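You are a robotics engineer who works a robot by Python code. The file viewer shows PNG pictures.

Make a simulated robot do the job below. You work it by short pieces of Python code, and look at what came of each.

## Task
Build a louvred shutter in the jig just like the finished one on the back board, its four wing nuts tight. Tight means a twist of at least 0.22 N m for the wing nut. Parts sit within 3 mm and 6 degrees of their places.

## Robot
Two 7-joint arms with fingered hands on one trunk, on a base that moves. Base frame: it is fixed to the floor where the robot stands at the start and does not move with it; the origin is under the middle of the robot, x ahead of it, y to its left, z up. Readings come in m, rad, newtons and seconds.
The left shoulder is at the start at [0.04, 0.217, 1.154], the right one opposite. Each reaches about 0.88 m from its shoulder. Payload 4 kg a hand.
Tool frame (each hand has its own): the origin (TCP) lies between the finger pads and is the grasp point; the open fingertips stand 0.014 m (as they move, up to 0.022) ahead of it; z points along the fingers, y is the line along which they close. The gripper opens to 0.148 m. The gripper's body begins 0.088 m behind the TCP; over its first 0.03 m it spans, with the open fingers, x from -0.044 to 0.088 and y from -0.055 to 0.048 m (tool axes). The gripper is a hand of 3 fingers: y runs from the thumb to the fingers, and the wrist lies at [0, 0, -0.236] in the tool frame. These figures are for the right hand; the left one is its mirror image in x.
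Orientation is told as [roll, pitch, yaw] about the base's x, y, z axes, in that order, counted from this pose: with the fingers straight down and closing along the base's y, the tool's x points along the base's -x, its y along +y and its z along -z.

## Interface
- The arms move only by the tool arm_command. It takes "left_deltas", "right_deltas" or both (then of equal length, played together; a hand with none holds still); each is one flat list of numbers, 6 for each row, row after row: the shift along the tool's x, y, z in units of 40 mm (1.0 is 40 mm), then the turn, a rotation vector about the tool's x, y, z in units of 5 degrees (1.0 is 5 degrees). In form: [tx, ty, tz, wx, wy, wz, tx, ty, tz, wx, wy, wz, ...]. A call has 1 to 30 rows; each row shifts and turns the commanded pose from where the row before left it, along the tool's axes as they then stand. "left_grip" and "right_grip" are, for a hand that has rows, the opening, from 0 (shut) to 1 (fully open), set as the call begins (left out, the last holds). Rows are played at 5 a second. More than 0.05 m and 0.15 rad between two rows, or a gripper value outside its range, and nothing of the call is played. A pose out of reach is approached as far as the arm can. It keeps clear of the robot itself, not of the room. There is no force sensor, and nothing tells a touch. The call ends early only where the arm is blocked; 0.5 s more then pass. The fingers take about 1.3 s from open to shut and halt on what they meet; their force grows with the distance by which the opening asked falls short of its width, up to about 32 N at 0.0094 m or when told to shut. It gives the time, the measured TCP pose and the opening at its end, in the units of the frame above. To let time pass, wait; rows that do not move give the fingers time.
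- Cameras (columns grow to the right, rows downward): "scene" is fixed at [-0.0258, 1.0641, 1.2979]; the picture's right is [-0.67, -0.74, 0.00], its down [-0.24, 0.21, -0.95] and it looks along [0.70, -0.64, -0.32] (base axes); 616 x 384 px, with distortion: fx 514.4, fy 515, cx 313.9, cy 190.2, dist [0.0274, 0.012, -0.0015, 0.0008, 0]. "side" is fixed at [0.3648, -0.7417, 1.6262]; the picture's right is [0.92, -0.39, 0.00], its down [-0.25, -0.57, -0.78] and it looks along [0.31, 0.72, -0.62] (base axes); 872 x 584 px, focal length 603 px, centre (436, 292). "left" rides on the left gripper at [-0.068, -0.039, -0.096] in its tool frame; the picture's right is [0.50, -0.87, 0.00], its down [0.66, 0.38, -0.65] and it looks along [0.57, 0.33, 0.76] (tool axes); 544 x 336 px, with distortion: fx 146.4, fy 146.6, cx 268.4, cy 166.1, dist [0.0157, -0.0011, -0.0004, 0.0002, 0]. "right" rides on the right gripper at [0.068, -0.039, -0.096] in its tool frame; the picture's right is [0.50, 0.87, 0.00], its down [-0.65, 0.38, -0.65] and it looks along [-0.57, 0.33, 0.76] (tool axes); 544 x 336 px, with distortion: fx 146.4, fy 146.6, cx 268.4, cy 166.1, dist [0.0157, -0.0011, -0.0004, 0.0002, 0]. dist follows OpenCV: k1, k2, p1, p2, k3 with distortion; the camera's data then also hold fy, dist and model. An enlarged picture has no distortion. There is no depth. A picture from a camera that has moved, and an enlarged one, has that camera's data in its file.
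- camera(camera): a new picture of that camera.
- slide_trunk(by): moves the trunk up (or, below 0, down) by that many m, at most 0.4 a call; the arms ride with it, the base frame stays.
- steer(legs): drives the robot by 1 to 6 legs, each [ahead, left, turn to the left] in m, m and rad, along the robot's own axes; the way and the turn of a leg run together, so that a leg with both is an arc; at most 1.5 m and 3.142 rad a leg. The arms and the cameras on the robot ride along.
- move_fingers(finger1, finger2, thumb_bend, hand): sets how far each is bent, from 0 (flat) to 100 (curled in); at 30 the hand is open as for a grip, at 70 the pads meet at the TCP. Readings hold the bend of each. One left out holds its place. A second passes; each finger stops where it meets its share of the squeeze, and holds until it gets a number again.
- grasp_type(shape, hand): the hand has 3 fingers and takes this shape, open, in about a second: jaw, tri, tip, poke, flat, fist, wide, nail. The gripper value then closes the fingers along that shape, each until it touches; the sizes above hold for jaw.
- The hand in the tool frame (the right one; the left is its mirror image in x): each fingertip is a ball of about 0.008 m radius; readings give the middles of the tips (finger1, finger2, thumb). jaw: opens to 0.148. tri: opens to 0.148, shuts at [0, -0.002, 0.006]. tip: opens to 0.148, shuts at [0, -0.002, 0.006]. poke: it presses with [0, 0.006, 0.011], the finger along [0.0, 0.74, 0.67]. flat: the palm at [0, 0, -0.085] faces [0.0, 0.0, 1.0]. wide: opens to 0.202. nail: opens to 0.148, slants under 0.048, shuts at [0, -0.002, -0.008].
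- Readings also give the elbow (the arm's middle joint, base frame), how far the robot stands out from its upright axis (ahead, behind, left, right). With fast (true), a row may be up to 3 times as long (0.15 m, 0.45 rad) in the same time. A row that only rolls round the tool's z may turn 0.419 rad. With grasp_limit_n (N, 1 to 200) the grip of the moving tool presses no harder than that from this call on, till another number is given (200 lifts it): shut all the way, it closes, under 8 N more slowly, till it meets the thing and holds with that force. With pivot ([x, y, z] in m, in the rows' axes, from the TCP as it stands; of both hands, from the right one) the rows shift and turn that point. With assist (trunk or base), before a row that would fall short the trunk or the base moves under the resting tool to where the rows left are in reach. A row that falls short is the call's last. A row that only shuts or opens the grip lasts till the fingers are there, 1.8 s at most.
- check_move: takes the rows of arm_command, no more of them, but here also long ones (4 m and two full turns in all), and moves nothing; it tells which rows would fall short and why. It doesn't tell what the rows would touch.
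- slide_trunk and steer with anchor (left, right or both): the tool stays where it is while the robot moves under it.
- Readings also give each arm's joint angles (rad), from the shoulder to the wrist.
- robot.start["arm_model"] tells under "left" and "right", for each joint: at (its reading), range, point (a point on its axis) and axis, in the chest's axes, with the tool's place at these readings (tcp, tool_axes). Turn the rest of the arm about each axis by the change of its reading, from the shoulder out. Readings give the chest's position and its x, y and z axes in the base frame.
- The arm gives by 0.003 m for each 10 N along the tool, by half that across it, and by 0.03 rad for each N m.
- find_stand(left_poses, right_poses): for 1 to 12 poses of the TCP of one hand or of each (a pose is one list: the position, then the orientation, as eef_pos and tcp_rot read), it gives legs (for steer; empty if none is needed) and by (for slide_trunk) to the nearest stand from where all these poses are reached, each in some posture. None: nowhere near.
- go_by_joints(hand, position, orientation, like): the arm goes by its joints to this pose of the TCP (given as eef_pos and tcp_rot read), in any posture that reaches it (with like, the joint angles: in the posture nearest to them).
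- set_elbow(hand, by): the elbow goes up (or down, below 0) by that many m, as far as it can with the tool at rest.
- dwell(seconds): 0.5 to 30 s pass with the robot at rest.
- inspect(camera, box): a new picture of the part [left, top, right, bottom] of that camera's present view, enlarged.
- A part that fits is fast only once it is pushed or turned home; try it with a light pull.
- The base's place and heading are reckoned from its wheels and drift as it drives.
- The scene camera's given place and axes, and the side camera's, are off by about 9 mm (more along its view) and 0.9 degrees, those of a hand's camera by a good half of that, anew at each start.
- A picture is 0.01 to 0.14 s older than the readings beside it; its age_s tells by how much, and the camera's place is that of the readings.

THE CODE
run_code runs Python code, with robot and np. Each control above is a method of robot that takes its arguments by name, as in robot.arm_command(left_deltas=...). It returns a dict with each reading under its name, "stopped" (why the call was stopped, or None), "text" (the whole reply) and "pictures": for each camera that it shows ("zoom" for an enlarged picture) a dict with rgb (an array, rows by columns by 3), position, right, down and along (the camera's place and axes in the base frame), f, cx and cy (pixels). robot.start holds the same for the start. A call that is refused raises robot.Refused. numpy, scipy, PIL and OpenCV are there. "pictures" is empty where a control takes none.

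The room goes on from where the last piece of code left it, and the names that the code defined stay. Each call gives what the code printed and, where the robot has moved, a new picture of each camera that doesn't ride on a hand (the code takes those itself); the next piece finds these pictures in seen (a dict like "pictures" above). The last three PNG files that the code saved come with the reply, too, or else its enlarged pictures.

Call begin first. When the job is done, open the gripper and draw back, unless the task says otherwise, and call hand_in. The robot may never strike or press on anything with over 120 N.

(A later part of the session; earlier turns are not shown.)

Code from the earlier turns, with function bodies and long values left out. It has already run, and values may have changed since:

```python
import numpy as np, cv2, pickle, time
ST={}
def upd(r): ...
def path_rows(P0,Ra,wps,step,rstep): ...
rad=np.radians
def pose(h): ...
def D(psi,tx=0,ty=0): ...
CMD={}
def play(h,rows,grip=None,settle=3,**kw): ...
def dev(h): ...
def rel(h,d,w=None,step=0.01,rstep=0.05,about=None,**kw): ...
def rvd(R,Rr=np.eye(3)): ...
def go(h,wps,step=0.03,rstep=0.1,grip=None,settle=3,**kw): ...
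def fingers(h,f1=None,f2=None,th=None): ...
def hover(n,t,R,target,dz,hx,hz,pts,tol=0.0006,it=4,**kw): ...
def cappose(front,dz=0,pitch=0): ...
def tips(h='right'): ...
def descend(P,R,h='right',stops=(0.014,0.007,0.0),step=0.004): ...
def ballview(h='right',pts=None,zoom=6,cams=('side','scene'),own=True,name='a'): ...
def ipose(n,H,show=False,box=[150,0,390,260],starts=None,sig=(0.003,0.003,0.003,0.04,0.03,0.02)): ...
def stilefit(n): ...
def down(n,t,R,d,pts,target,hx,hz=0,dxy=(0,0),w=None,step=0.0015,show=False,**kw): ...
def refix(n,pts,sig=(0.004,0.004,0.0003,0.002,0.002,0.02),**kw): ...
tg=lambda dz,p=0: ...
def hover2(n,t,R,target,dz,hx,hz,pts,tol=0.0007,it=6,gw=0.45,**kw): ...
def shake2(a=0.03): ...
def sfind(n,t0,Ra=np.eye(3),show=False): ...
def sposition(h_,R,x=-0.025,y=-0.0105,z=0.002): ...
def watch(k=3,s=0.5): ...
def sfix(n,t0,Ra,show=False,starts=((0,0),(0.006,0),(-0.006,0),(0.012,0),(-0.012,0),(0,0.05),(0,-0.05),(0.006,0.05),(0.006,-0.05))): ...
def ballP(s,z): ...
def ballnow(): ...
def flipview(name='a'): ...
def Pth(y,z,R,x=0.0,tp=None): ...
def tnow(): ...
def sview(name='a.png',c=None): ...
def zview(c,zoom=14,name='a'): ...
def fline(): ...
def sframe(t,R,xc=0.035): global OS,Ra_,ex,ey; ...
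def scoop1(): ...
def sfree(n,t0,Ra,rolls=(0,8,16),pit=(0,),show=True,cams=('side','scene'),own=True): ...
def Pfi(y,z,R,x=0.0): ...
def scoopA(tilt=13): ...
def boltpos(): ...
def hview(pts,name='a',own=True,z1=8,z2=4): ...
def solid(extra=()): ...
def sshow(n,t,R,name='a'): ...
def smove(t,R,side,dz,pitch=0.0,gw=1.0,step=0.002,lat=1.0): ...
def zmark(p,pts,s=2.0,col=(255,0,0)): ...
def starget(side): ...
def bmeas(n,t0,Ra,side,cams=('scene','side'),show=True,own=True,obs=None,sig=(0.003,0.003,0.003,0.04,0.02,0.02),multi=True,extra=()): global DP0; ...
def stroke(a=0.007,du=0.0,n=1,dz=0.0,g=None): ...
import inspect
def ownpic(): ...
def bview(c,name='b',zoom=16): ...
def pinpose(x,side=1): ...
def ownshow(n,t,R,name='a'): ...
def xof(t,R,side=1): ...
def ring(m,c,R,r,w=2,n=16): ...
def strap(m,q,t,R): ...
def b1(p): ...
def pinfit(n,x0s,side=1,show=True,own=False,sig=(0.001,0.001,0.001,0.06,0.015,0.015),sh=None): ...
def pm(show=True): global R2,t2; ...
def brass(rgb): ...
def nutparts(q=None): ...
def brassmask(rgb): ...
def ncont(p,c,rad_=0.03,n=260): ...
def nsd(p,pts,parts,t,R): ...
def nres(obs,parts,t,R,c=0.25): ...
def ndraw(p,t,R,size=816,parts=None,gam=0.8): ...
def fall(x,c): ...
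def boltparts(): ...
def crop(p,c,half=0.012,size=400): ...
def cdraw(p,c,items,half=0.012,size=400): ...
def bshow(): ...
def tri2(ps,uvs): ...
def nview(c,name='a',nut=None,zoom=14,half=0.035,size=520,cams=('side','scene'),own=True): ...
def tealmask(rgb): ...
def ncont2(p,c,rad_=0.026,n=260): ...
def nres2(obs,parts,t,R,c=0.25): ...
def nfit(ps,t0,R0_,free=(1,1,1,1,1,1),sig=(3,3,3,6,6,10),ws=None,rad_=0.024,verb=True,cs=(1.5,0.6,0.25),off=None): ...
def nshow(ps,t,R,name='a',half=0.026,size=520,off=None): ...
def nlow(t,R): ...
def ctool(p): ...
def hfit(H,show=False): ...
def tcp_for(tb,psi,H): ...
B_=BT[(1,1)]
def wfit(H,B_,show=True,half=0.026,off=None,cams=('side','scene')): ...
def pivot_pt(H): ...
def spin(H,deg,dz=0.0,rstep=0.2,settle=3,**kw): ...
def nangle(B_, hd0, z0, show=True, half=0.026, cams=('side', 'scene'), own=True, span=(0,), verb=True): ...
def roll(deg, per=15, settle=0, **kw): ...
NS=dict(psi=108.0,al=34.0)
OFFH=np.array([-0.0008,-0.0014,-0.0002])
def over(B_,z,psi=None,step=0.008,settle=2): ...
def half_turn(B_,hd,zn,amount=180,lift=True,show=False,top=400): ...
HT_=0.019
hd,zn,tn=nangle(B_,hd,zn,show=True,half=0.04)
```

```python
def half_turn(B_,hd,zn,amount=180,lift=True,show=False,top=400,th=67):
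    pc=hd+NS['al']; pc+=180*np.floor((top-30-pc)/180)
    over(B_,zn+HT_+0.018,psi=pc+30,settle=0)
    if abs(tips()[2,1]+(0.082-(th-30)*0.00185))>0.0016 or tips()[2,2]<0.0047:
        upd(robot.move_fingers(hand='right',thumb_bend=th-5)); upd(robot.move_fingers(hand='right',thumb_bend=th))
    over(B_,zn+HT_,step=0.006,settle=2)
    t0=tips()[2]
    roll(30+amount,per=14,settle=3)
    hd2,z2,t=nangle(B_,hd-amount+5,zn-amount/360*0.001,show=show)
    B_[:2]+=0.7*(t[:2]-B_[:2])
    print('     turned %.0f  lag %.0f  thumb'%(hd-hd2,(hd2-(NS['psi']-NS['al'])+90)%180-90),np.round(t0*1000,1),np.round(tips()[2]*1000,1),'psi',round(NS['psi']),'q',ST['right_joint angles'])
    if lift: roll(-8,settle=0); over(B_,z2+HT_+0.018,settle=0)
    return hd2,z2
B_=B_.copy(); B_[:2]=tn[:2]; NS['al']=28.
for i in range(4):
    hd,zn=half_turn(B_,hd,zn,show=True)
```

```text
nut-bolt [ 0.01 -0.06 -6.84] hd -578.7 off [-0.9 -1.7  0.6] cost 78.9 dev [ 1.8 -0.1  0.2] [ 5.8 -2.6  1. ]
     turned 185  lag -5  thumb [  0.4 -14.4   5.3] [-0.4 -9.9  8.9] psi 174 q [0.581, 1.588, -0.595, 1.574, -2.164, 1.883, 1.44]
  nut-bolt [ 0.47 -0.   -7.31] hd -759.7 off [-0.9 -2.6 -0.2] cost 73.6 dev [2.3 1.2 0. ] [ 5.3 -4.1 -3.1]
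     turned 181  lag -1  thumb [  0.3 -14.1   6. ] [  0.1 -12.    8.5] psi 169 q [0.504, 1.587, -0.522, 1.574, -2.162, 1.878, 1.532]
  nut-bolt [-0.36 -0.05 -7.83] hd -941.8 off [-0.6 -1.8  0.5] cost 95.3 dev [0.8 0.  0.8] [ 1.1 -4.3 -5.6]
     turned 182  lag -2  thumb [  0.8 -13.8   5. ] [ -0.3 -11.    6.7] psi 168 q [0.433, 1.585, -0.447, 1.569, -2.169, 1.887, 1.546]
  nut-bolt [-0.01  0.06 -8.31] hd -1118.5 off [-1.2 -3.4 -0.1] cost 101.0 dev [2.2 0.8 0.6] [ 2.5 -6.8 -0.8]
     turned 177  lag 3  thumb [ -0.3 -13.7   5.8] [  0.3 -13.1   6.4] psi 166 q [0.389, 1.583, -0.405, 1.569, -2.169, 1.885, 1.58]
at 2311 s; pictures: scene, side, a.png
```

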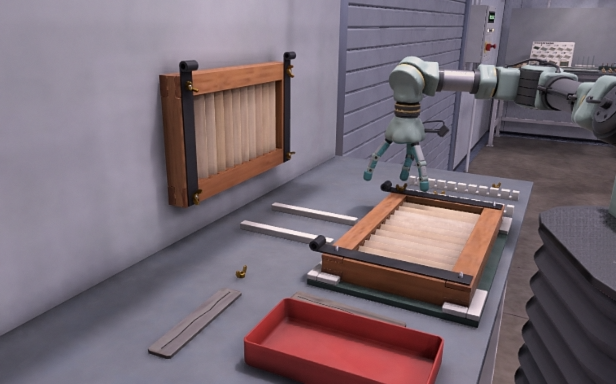

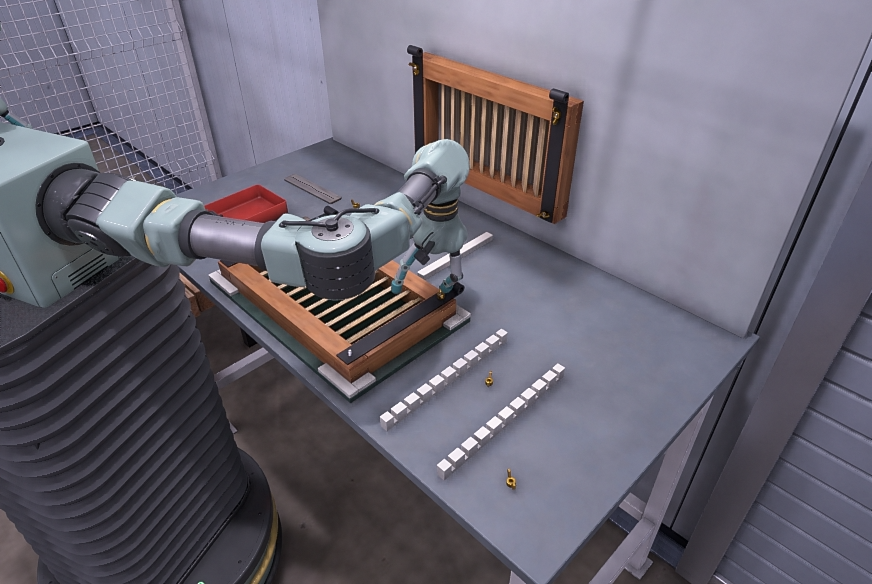

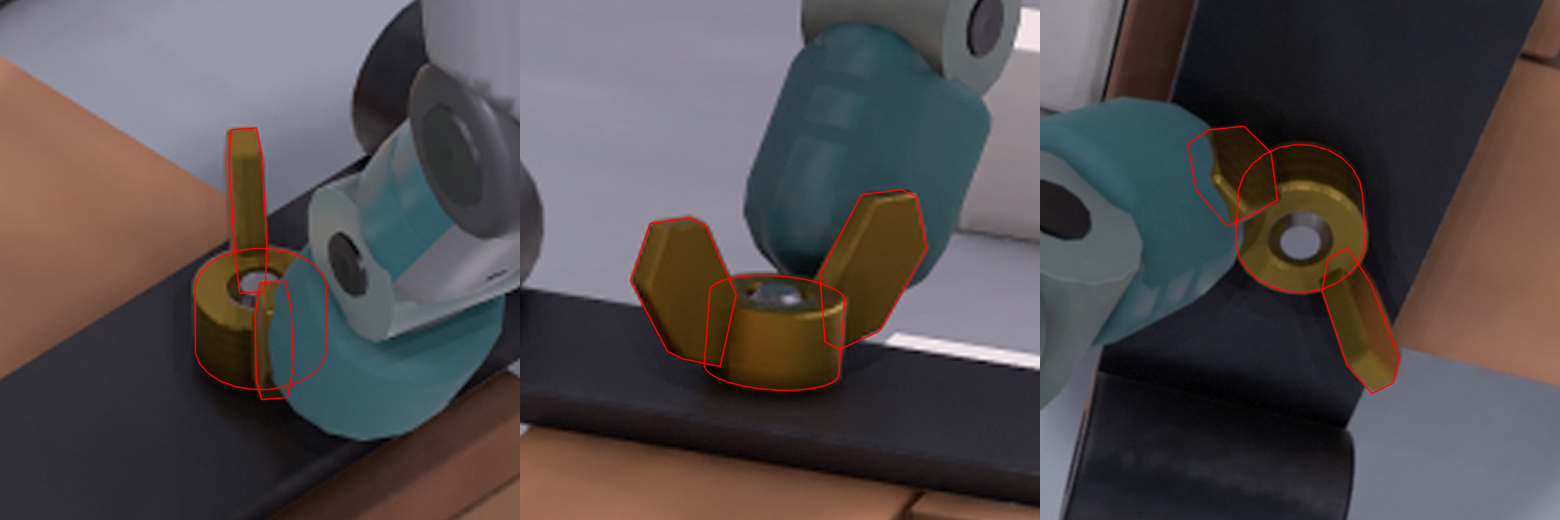

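```python
def enter(B_,hd,zn,top=415,th=67,lead=28):
    pc=hd+NS['al']; pc+=180*np.floor((top-lead-pc)/180)
    over(B_,zn+HT_+0.018,psi=pc+lead,settle=0)
    if abs(tips()[2,1]+(0.082-(th-30)*0.00185))>0.0016 or abs(tips()[2,2]-0.006)>0.0013:
        upd(robot.move_fingers(hand='right',thumb_bend=th-5)); upd(robot.move_fingers(hand='right',thumb_bend=th))
    over(B_,zn+HT_,step=0.006,settle=2)
    roll(lead,per=10,settle=0)
def leave(B_,zn,back=12):
    roll(-back,per=6,settle=1); over(B_,zn+HT_+0.018,settle=2)
def push(B_,hd,zn,deg,show=False):
    roll(deg,per=10,settle=3)
    res=nangle(B_,hd-deg*0.7,zn-deg/360*0.0007,show=show,verb=False); hd2,z2,t=res
    lag=(hd2-(NS['psi']-NS['al'])+90)%180-90
    P,R=pose('right'); d,w=dev('right')
    n=np.array([-np.sin(rad(NS['psi']+180-NS['al']+lag)),np.cos(rad(NS['psi']+180-NS['al']+lag)),0])
    print('  psi %.0f turned %.1f lag %.1f'%(NS['psi'],hd-hd2,lag),'nut',np.round((t-B_)*1000,2),'back %.1f'%(d@n),'dev',d,w,'thumb',np.round(tips()[2]*1000,1),'off',np.round(NOFF*1000,1))
    return hd2,z2,lag
def seat(B_,hd,zn,stepd=30,maxn=14,lagmax=9):
    enter(B_,hd,zn)
    for i in range(maxn):
        if NS['psi']-stepd<104: leave(B_,zn); enter(B_,hd,zn)
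        hd,zn,lag=push(B_,hd,zn,stepd,show=True)
        if lag>lagmax: break
    return hd,zn
hd,zn=seat(B_,hd,zn)
```

```text
psi 320 turned 36.9 lag -6.9 nut [-0.12  0.06 -8.49] back -0.9 dev [0.4 2.  0.6] [ 3.  -2.6 -0.7] thumb [ -0.3 -17.1   3.2] off [-0.6  0.   0.5]
  psi 290 turned 27.7 lag -4.6 nut [ 0.14 -0.13 -8.53] back 1.6 dev [-1.2  2.1 -0.5] [ 1.8  3.8 -0.1] thumb [-0.6 -7.9  6.9] off [ 0.1 -0.2 -0.8]
  psi 260 turned 36.1 lag -10.7 nut [ 0.2  -0.03 -8.53] back -0.8 dev [ 0.7 -0.4  1. ] [ 7.7 -2.4 -1.5] thumb [  0.4 -21.2   3.2] off [ 0.9 -0.8  0.7]
  psi 230 turned 25.8 lag -6.5 nut [ 0.14 -0.07 -8.75] back 1.5 dev [1.5 2.  1.4] [ 5.9 -2.4 -3.9] thumb [-0.2 -9.9  7.5] off [-1.  -1.4  0. ]
  psi 200 turned 28.9 lag -5.4 nut [ 0.26  0.07 -8.73] back -0.0 dev [-0.1 -0.  -0.5] [-1.2 -5.7 -0.3] thumb [ -0.1 -20.2   9.7] off [-0.1 -2.7  1.6]
  psi 170 turned 25.2 lag -0.6 nut [ 0.24  0.03 -8.76] back 0.3 dev [-0.2  0.5 -0.5] [ 1.1 -5.3  1.3] thumb [ -0.1 -16.9   8.4] off [-0.3 -3.1  0.7]
  psi 140 turned 38.2 lag -8.8 nut [ 0.29  0.01 -8.95] back -0.3 dev [-0.4  0.5 -0.2] [ 0.2 -2.8  0.9] thumb [  0.2 -16.3   7.3] off [-2.3 -1.5  0.5]
  psi 110 turned 26.0 lag -4.8 nut [-0.34  1.07 -8.91] back -0.3 dev [-0.2  0.3 -0.8] [ 1.3 -0.6  2.5] thumb [  0.3 -15.3   5. ] off [-0.7 -2.2  1.2]
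  psi 255 turned 31.7 lag -1.7 nut [ 0.37 -0.38 -8.96] back 0.8 dev [-0.9  0.2 -1.4] [ 3.6 -2.   0.7] thumb [  0.4 -13.    3.9] off [ 1.2 -1.3 -0.7]
  psi 225 turned 25.0 lag 3.3 nut [ 0.08 -0.11 -9.06] back 2.1 dev [-0.7  2.  -0.6] [ 9.2 -2.2  0.3] thumb [ -0.3 -12.5   6.1] off [-0.1 -1.4  0.1]
  psi 195 turned 22.2 lag 11.0 nut [ 0.07  0.05 -9.08] back -0.3 dev [ 1.7 -0.4  1.4] [ 1.8 -6.8 -3.1] thumb [ -0.2 -20.8   6.2] off [-0.  -2.2  0.4]
at 2347 s; pictures: scene, side, a.png
```

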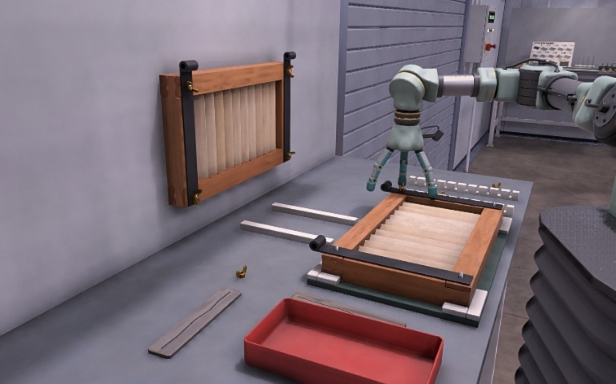

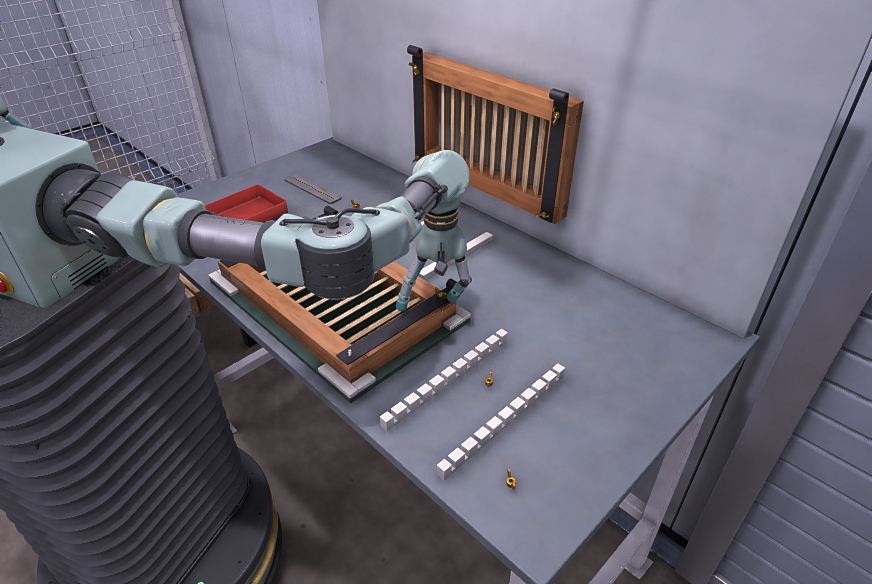

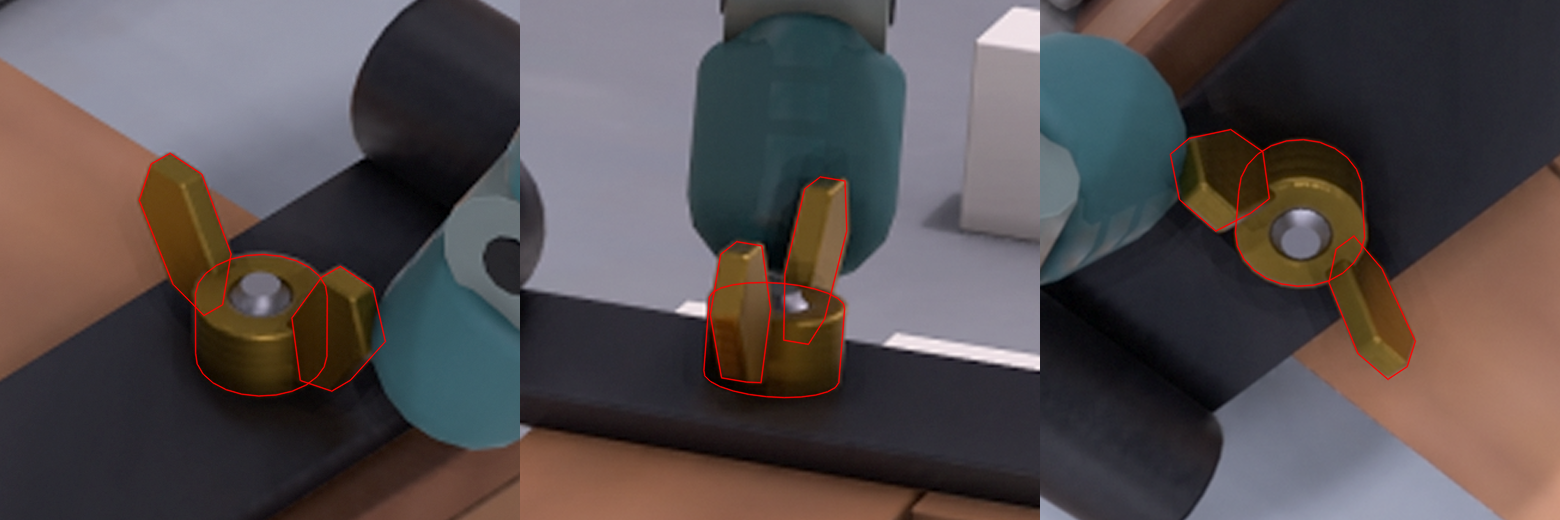

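```python
for i in range(4):
    upd(robot.dwell(seconds=0.5)); print(np.round(tips()[2]*1000,1),ST['right_bend'],dev('right')[0])
leave(B_,zn)
for i in range(3):
    upd(robot.dwell(seconds=0.5)); print('air',np.round(tips()[2]*1000,1),ST['right_bend'],dev('right')[0])
hd,zn,tn=nangle(B_,hd,zn,show=True,half=0.02)
```

```text
[ -0.1 -20.5   9.4] [30.0, 30.0, 66.0] [ 1.4 -0.6 -1.3]
[ -0.1 -20.5   9.4] [30.0, 30.0, 66.0] [ 1.2 -0.5 -1.4]
[ -0.1 -20.5   9.4] [30.0, 30.0, 66.0] [ 1.2 -0.6 -1.5]
[ -0.1 -20.5   9.4] [30.0, 30.0, 66.0] [ 1.3 -0.7 -1.5]
air [  0.1 -18.4   9.8] [30.0, 30.0, 68.0] [ 0.1  0.5 -1.5]
air [  0.1 -18.4   9.8] [30.0, 30.0, 68.0] [ 0.1  0.5 -1.6]
air [  0.1 -18.4   9.8] [30.0, 30.0, 68.0] [ 0.1  0.5 -1.6]
  nut-bolt [ 0.01  0.05 -9.05] hd -1442.4 off [ 1.2 -2.8  0.6] cost 65.5 dev [ 0.1  0.5 -1.6] [ 7.2 -0.9 -1.6]
at 2352 s; pictures: scene, side, a.png
```

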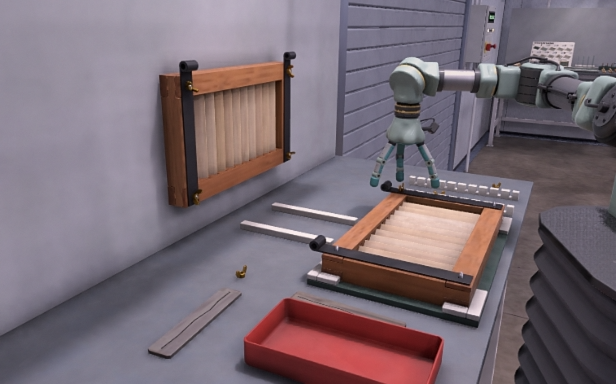

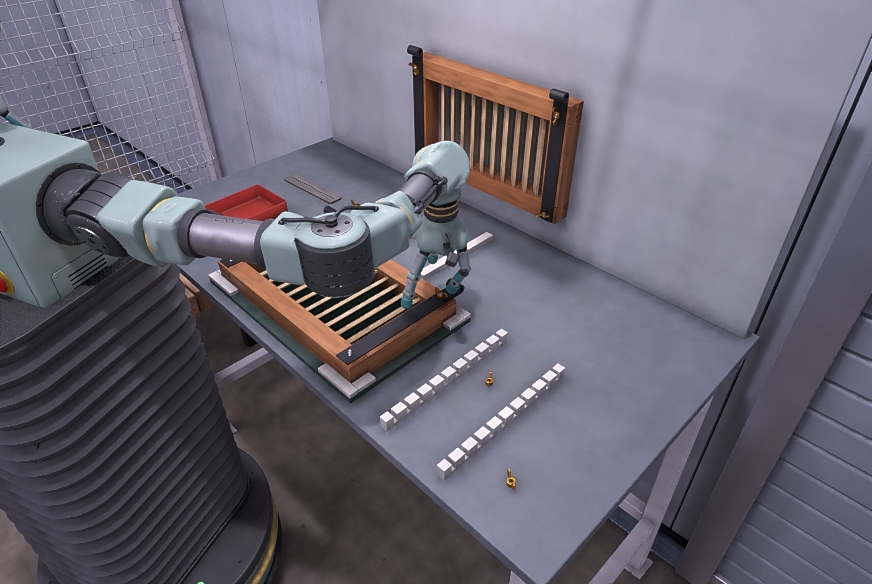

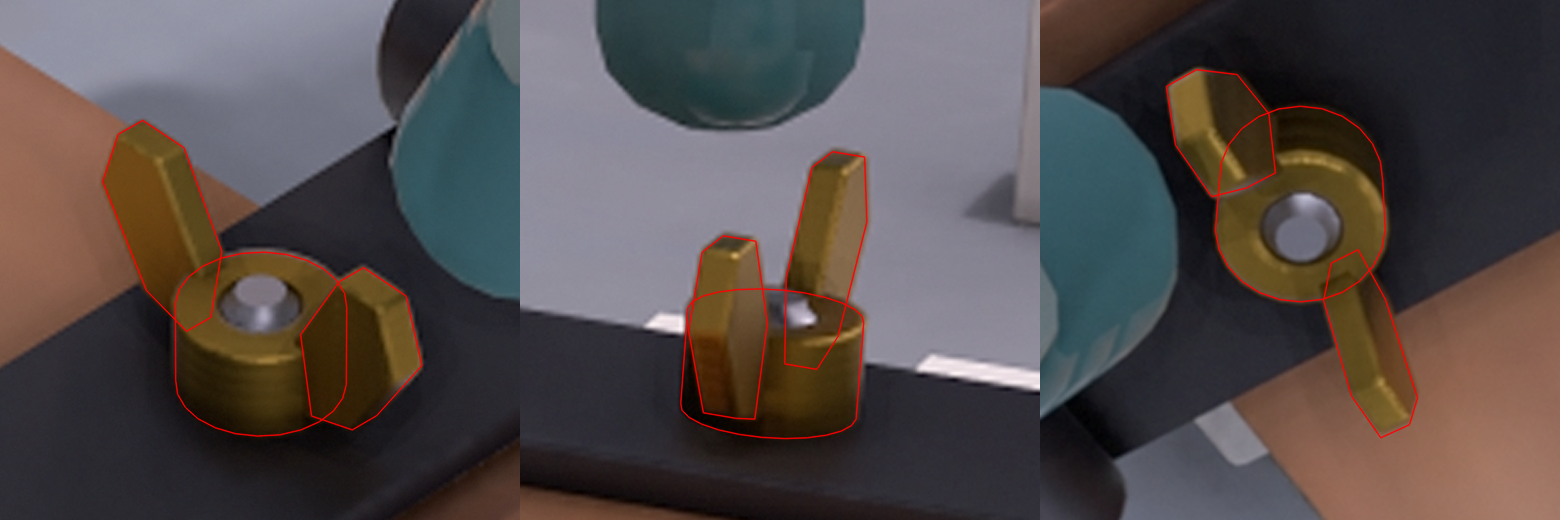

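```python
NUTS={(1,1):dict(B=B_.copy(),hd=hd%180,z=zn)}
over(B_,0.07,settle=1)
upd(robot.grasp_type(shape='poke',hand='right'))
upd(robot.dwell(seconds=0.5))
print(np.round(tips()*1000,1),ST['right_bend'],NS['psi'])
P,R=pose('right')
_=nview(P+[0,0,0.02],half=0.09,zoom=5)
```

```text
[[ 16.9   9.5 -31.7]
 [-16.   10.5 -31.9]
 [ -0.4   0.3   6.5]] [78.0, 78.0, 90.0] 206.7169388054224
at 2356 s; pictures: scene, side, a.png
```

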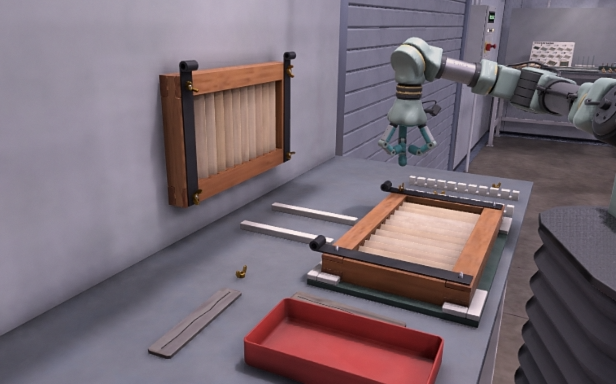

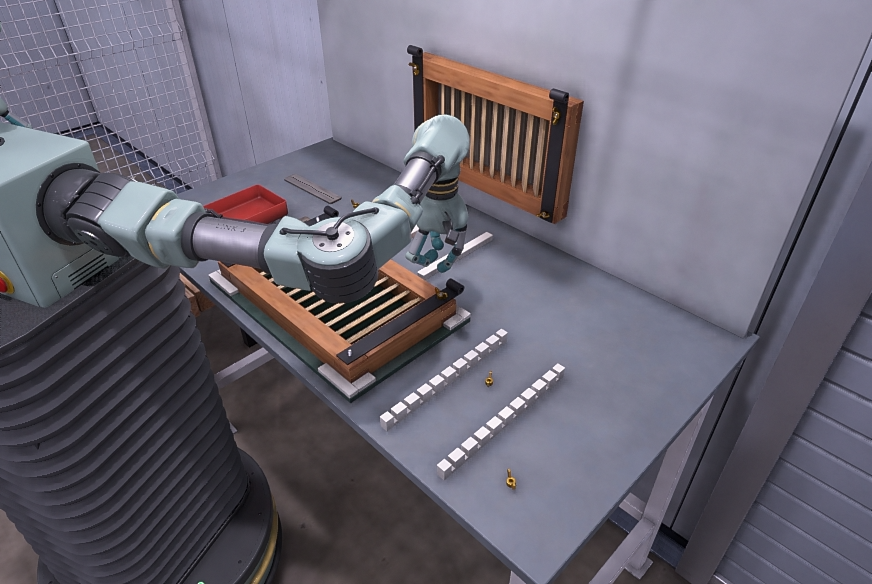

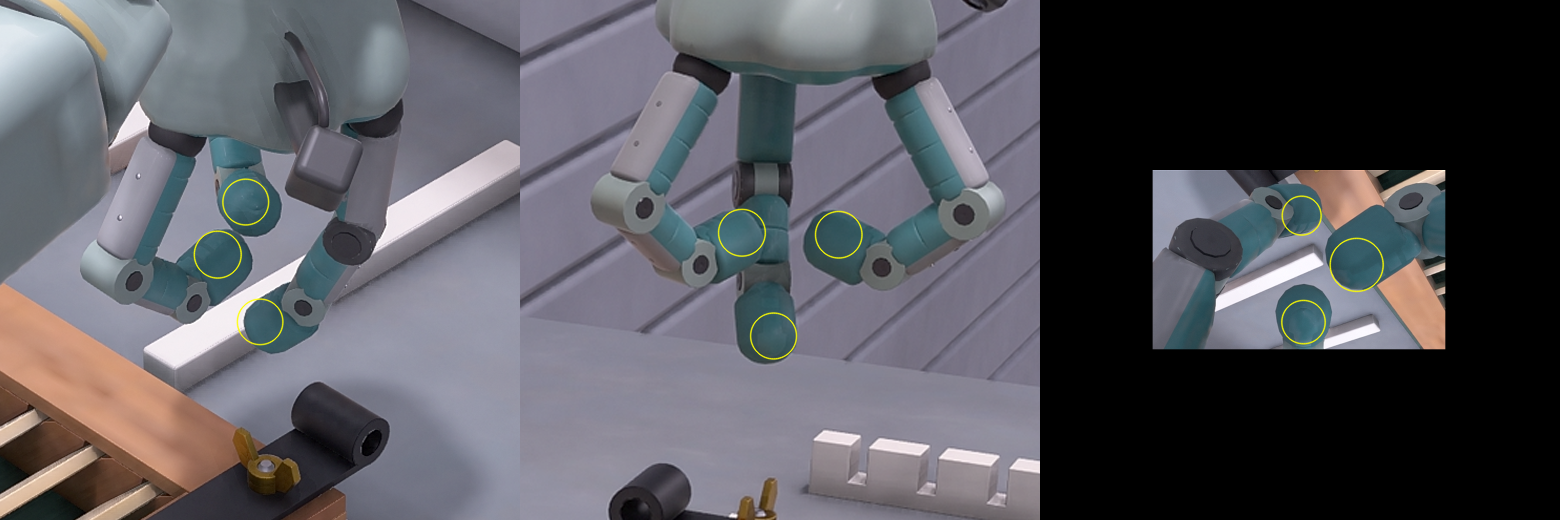

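```python
PK=dict(x=0.0122,gap=0.0088,h=0.0125,th=None)
def e_(a): return np.array([np.cos(rad(a)),np.sin(rad(a)),0.])
def ppose(B_,th,zn,up=0.0,dpsi=0.0):
    P=B_+OFFH+PK['x']*e_(th)+PK['gap']*e_(th+90)+[0,0,zn+PK['h']+0.0065+up]
    return P,D(th-90+dpsi)
def penter(B_,hd,zn,top=412,lead=22):
    th=hd+180*np.floor((top+90-lead-hd)/180)
    P,R=CMD['right']
    if P[2]<B_[2]+zn+0.036: rel('right',[0,0,B_[2]+zn+0.038-P[2]],step=0.008,settle=0)
    psi=th+lead-90
    if abs(psi-NS['psi'])>0.01: roll(NS['psi']-psi,per=23)
    _=go('right',[ppose(B_,th+lead,zn,0.019)],step=0.01,rstep=0.05,settle=2)
    _=go('right',[ppose(B_,th+lead,zn)],step=0.006,rstep=0.05,settle=1)
    PK['th']=th+lead; return th
def parc(B_,th1,zn,zn1=None,settle=3,per=8.0):
    th0=PK['th']; n=max(1,int(np.ceil(abs(th1-th0)/per))); zn1=zn if zn1 is None else zn1
    wps=[ppose(B_,th0+(th1-th0)*i/n,zn+(zn1-zn)*i/n) for i in range(1,n+1)]
    rows=path_rows(CMD['right'],wps,0.01,0.145); r=play('right',rows,settle=settle)
    if r['stopped']: raise Exception('stopped '+str(r['stopped']))
    PK['th']=th1; NS['psi']=th1-90
def pmeas(B_,hd,zn,show=False,span=(0,)):
    hd2,z2,t=nangle(B_,hd,zn,show=show,verb=False,span=span)
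    lag=(hd2-PK['th']+90)%180-90; thw=PK['th']+lag; n=e_(thw+90); d,w=dev('right')
    P,R=pose('right'); ball=P+R@tips()[2]-NOFF
    lev=(ball-t)@e_(thw); gp=(ball-t)@n
    print('  th %.0f hd %.1f lag %.1f'%(PK['th'],hd2,lag),'nut',np.round((t-B_)*1000,2),'give %.1f'%(d@n),'lever %.1f gap %.1f h %.1f'%(lev*1000,gp*1000,(ball-t)[2]*1000),'dev',d,w,'tip',np.round(tips()[2]*1000,1))
    return hd2,z2,lag,d@n,lev
def pleave(B_,zn,hd,back=10):
    lag=(hd-PK['th']+90)%180-90
    parc(B_,PK['th']+max(lag,0)+back,zn,settle=1,per=6); rel('right',[0,0,0.02],step=0.007,settle=1)
hd=hd%180
th=penter(B_,hd,zn); hd=th
_=pmeas(B_,hd,zn)
for d in (0,10,20):
    parc(B_,th-d,zn); hd,zn,lag,gv,lev=pmeas(B_,hd-5*(d>0),zn,show=True)
```

```text
th 380 hd 357.7 lag -22.0 nut [ 0.01  0.08 -9.06] give -0.3 lever 7.6 gap 12.7 h 10.7 dev [ 0.8 -0.3 -1.3] [ 2.6 -4.4 -0.6] tip [-0.4  0.3  6.5]
Traceback (most recent call last):
  File "code429", line 35, in <module>
    parc(B_,th-d,zn); hd,zn,lag,gv,lev=pmeas(B_,hd-5*(d>0),zn,show=True)
    ~~~~^^^^^^^^^^^^
  File "code429", line 18, in parc
    rows=path_rows(CMD['right'],wps,0.01,0.145); r=play('right',rows,settle=settle)
TypeError: path_rows() missing 1 required positional argument: 'rstep'
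at 2360 s; pictures: scene, side, 6057_zoom.png, 6058_zoom.png, 6060_zoom.png
```

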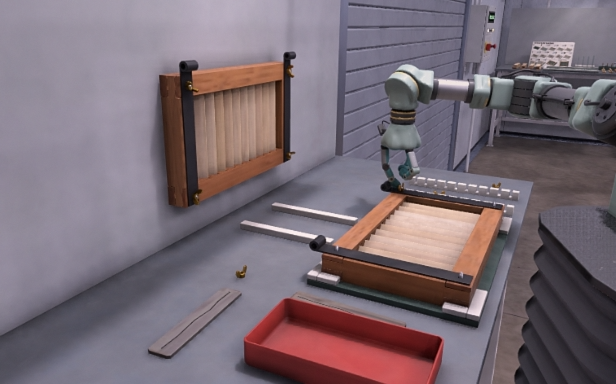

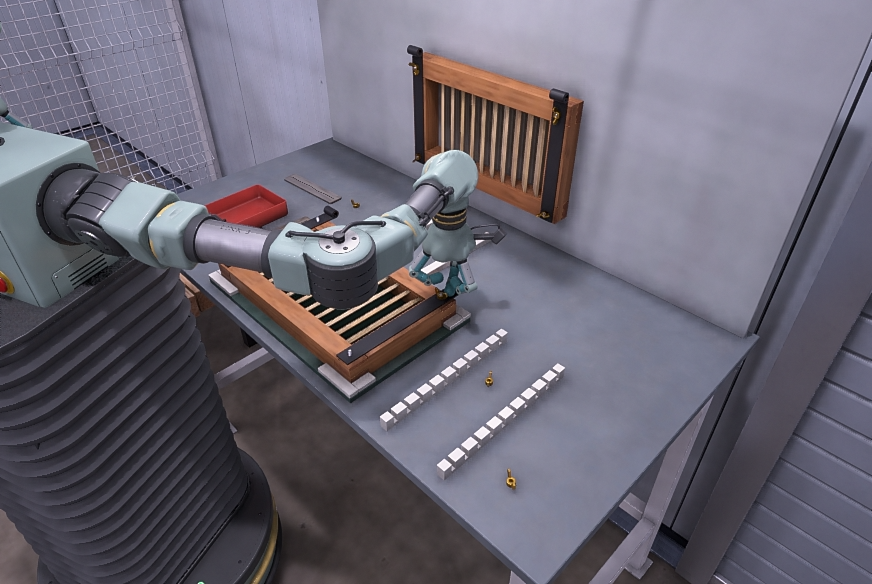

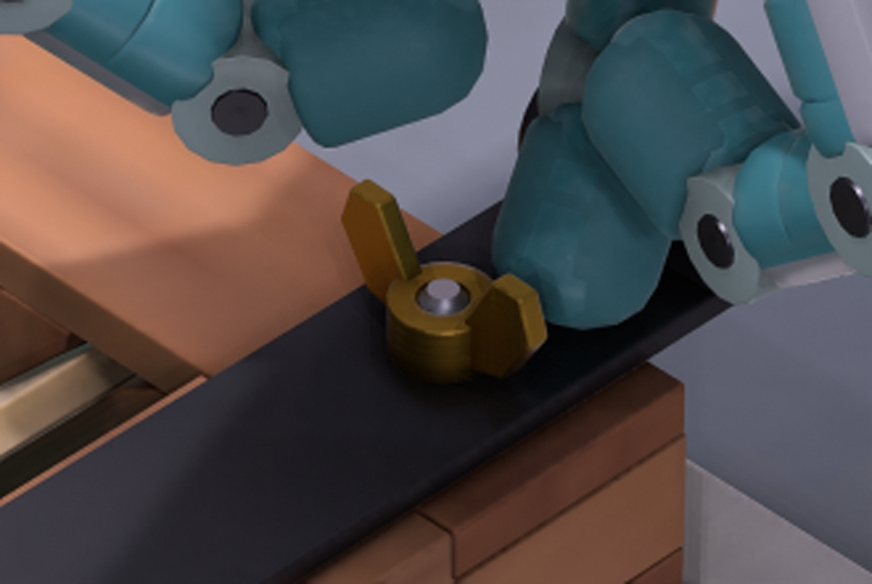

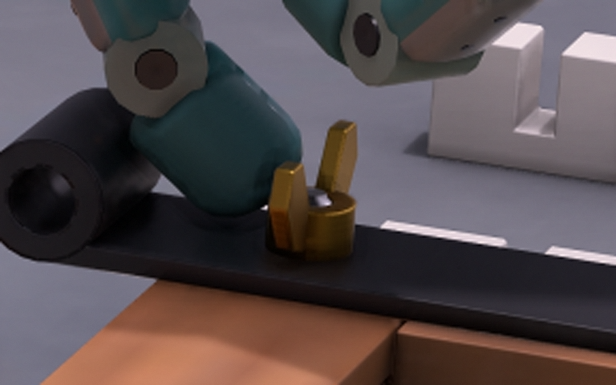

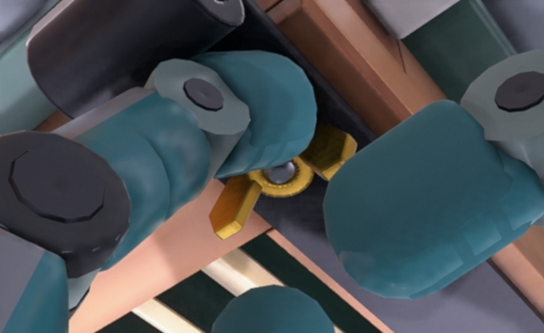

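```python
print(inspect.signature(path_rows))
def parc(B_,th1,zn,zn1=None,settle=3,per=8.0):
    th0=PK['th']; n=max(1,int(np.ceil(abs(th1-th0)/per))); zn1=zn if zn1 is None else zn1
    wps=[ppose(B_,th0+(th1-th0)*i/n,zn+(zn1-zn)*i/n) for i in range(1,n+1)]
    rows=path_rows(*CMD['right'],wps,0.01,0.145); r=play('right',rows,settle=settle)
    if r['stopped']: raise Exception('stopped '+str(r['stopped']))
    PK['th']=th1; NS['psi']=th1-90
PK['h']=0.0135
for d in (0,10,20,30):
    parc(B_,th-d,zn); hd,zn,lag,gv,lev=pmeas(B_,hd-5*(d>0),zn,show=True)
    if lag>12: break
```

```text
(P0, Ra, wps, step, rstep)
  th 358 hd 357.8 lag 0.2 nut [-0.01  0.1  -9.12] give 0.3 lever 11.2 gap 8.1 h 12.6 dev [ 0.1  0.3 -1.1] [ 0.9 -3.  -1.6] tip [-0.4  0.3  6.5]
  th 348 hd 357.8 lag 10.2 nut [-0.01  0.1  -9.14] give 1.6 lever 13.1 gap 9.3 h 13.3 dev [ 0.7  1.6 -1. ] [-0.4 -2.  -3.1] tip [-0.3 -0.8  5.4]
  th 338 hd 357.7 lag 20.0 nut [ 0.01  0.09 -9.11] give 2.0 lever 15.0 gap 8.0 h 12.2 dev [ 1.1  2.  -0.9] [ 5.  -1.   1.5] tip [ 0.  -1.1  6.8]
at 2364 s; pictures: scene, side, a.png
```

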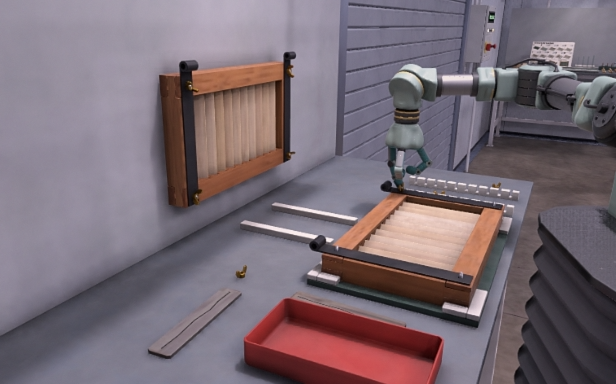

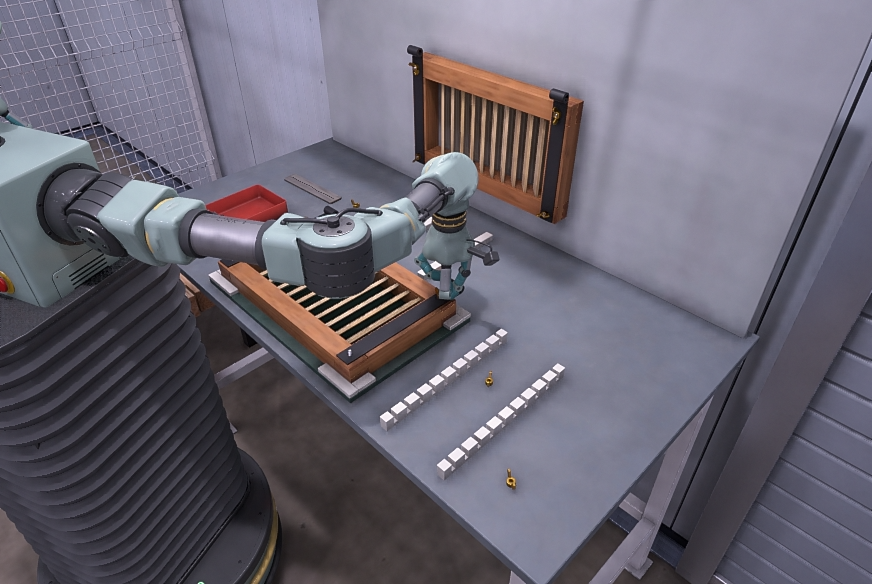

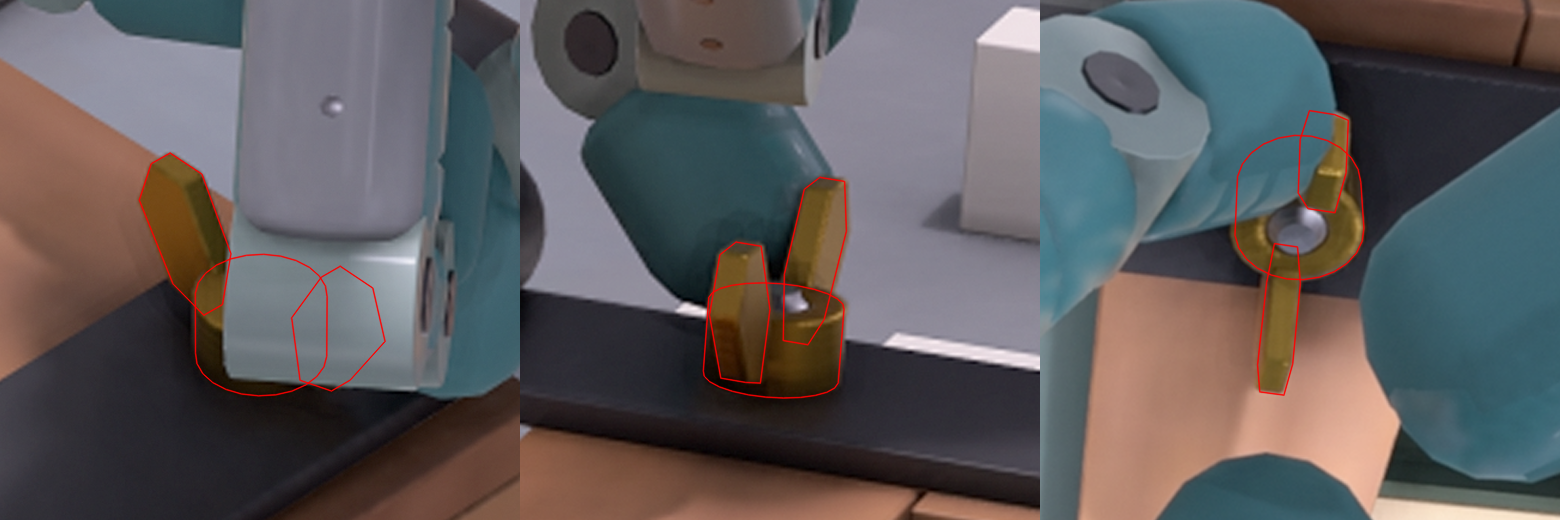

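```python
def spose(B_,th,zn,dl,x=None,dpsi=0.0):
    P=B_+OFFH+(x or PK['x'])*e_(th)+(PK['gap']-dl)*e_(th+90)+[0,0,zn+PK['h']+0.0065]
    return P,D(th-90+dpsi)
def smeas(B_,hd,zn,show=False,dl=0):
    hd2,z2,t=nangle(B_,hd,zn,show=show,verb=False)
    n=e_(hd2+90); d,w=dev('right'); P,R=pose('right'); ball=P+R@tips()[2]-NOFF
    lev=(ball-t)@e_(hd2); gp=(ball-t)@n; gv=d@n
    print('  dl %.1f hd %.1f'%(dl*1000,hd2),'nut',np.round((t-B_)*1000,2),'give %.1f (%.0f N) lever %.1f -> %.2f Nm  gap %.1f h %.1f'%(gv,gv/0.15,lev*1000,gv/0.15*lev,gp*1000,(ball-t)[2]*1000),'dev',d,w,'tip',np.round(tips()[2]*1000,1))
    return hd2,z2,gv,lev,t
def spush(B_,hd,zn,dl,show=True):
    _=go('right',[spose(B_,hd,zn,dl)],step=0.0015,rstep=0.04,settle=4); PK['th']=hd; NS['psi']=hd-90
    return smeas(B_,hd,zn,show,dl)
_=spush(B_,hd,zn,-0.003,show=False)
for dl in (0.001,0.003,0.0045,0.006,0.0075):
    hd,z2,gv,lev,t=spush(B_,hd,zn,dl)
    if gv>3.8: break
```

```text
dl -3.0 hd 357.2 nut [ 0.03  0.07 -9.07] give 0.1 (0 N) lever 11.9 -> 0.00 Nm  gap 12.4 h 12.8 dev [ 1.1 -0.  -0.9] [ 4.8 -6.2  3.6] tip [0.3 0.  5.7]
  dl 1.0 hd 357.3 nut [ 0.01  0.09 -9.09] give -0.8 (-6 N) lever 10.4 -> -0.06 Nm  gap 7.4 h 12.7 dev [-0.9 -0.8 -1.1] [ 4.8 -6.2  3.6] tip [0.  0.1 5.8]
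  dl 3.0 hd 357.1 nut [-0.01  0.08 -9.15] give 0.6 (4 N) lever 12.5 -> 0.05 Nm  gap 8.3 h 12.4 dev [ 0.6  0.6 -1.5] [ 4.8 -5.2  1.7] tip [ 0.9 -1.1  6. ]
  dl 4.5 hd 356.8 nut [-0.02  0.06 -9.14] give 1.7 (12 N) lever 12.5 -> 0.14 Nm  gap 7.9 h 12.3 dev [ 0.6  1.7 -1.7] [ 6.8 -4.3  2.9] tip [ 0.9 -1.1  6. ]
  dl 6.0 hd 355.6 nut [-0.    0.03 -9.14] give 1.3 (9 N) lever 12.3 -> 0.11 Nm  gap 6.4 h 12.7 dev [ 0.2  1.3 -1.5] [ 5.8 -3.3 -1.6] tip [ 0.9 -1.1  6. ]
  dl 7.5 hd 350.3 nut [ 0.05 -0.   -9.1 ] give 2.4 (16 N) lever 11.1 -> 0.18 Nm  gap 5.3 h 13.5 dev [ 0.5  2.4 -1.8] [11.7 -3.9  0. ] tip [ 0.5 -0.1  5.9]
at 2374 s; pictures: scene, side, a.png
```

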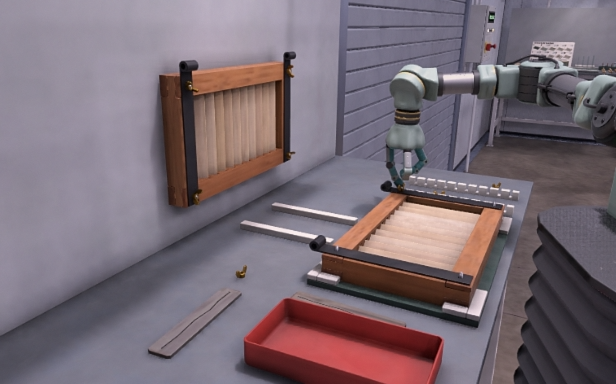

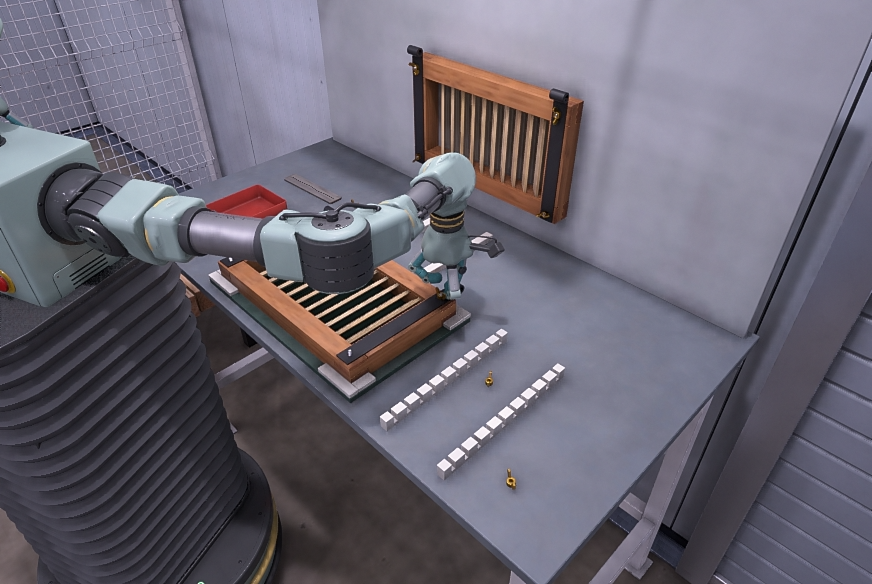

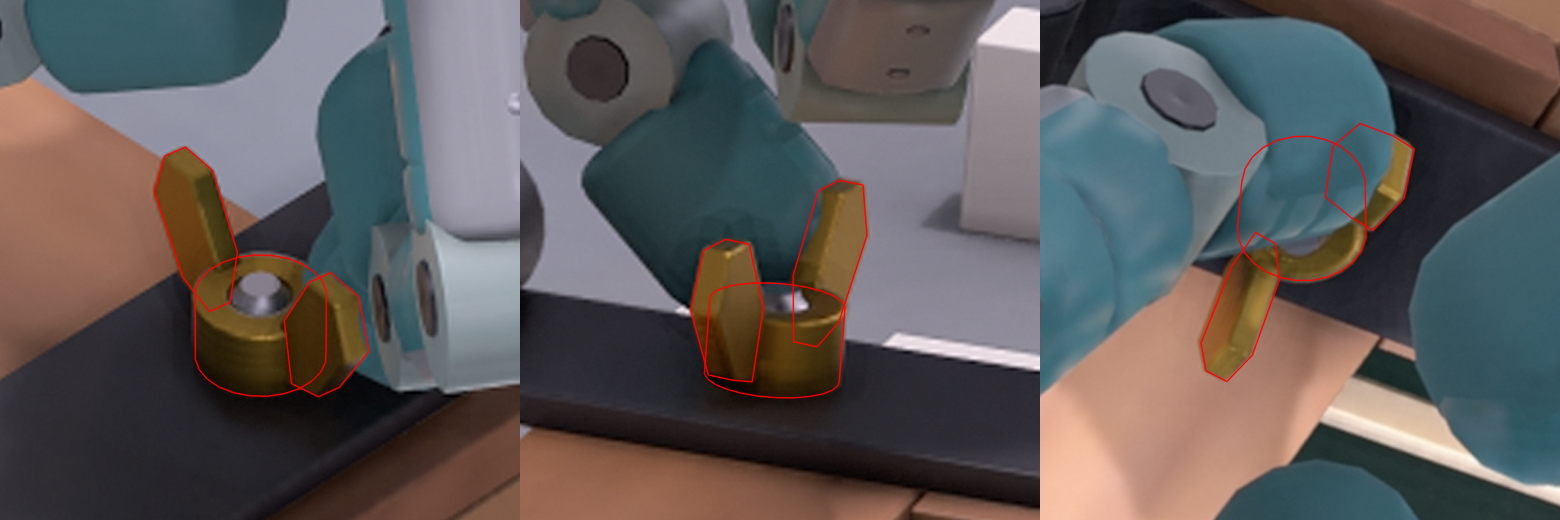

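```python
PK['x']=0.0126
for dl in (0.0075,0.0085,0.009,0.0095,0.010,0.010):
    hd,z2,gv,lev,t=spush(B_,hd,zn,dl)
    if gv>4.3 or np.linalg.norm((t-B_)[:2])>0.0015: break
```

```text
dl 7.5 hd 342.6 nut [ 0.07 -0.05 -9.03] give 4.5 (30 N) lever 13.2 -> 0.39 Nm  gap 7.7 h 13.4 dev [ 1.8  4.1 -0.7] [11.8 -2.   1.7] tip [ 0.5 -0.1  5.9]
at 2376 s; pictures: scene, side, a.png
```

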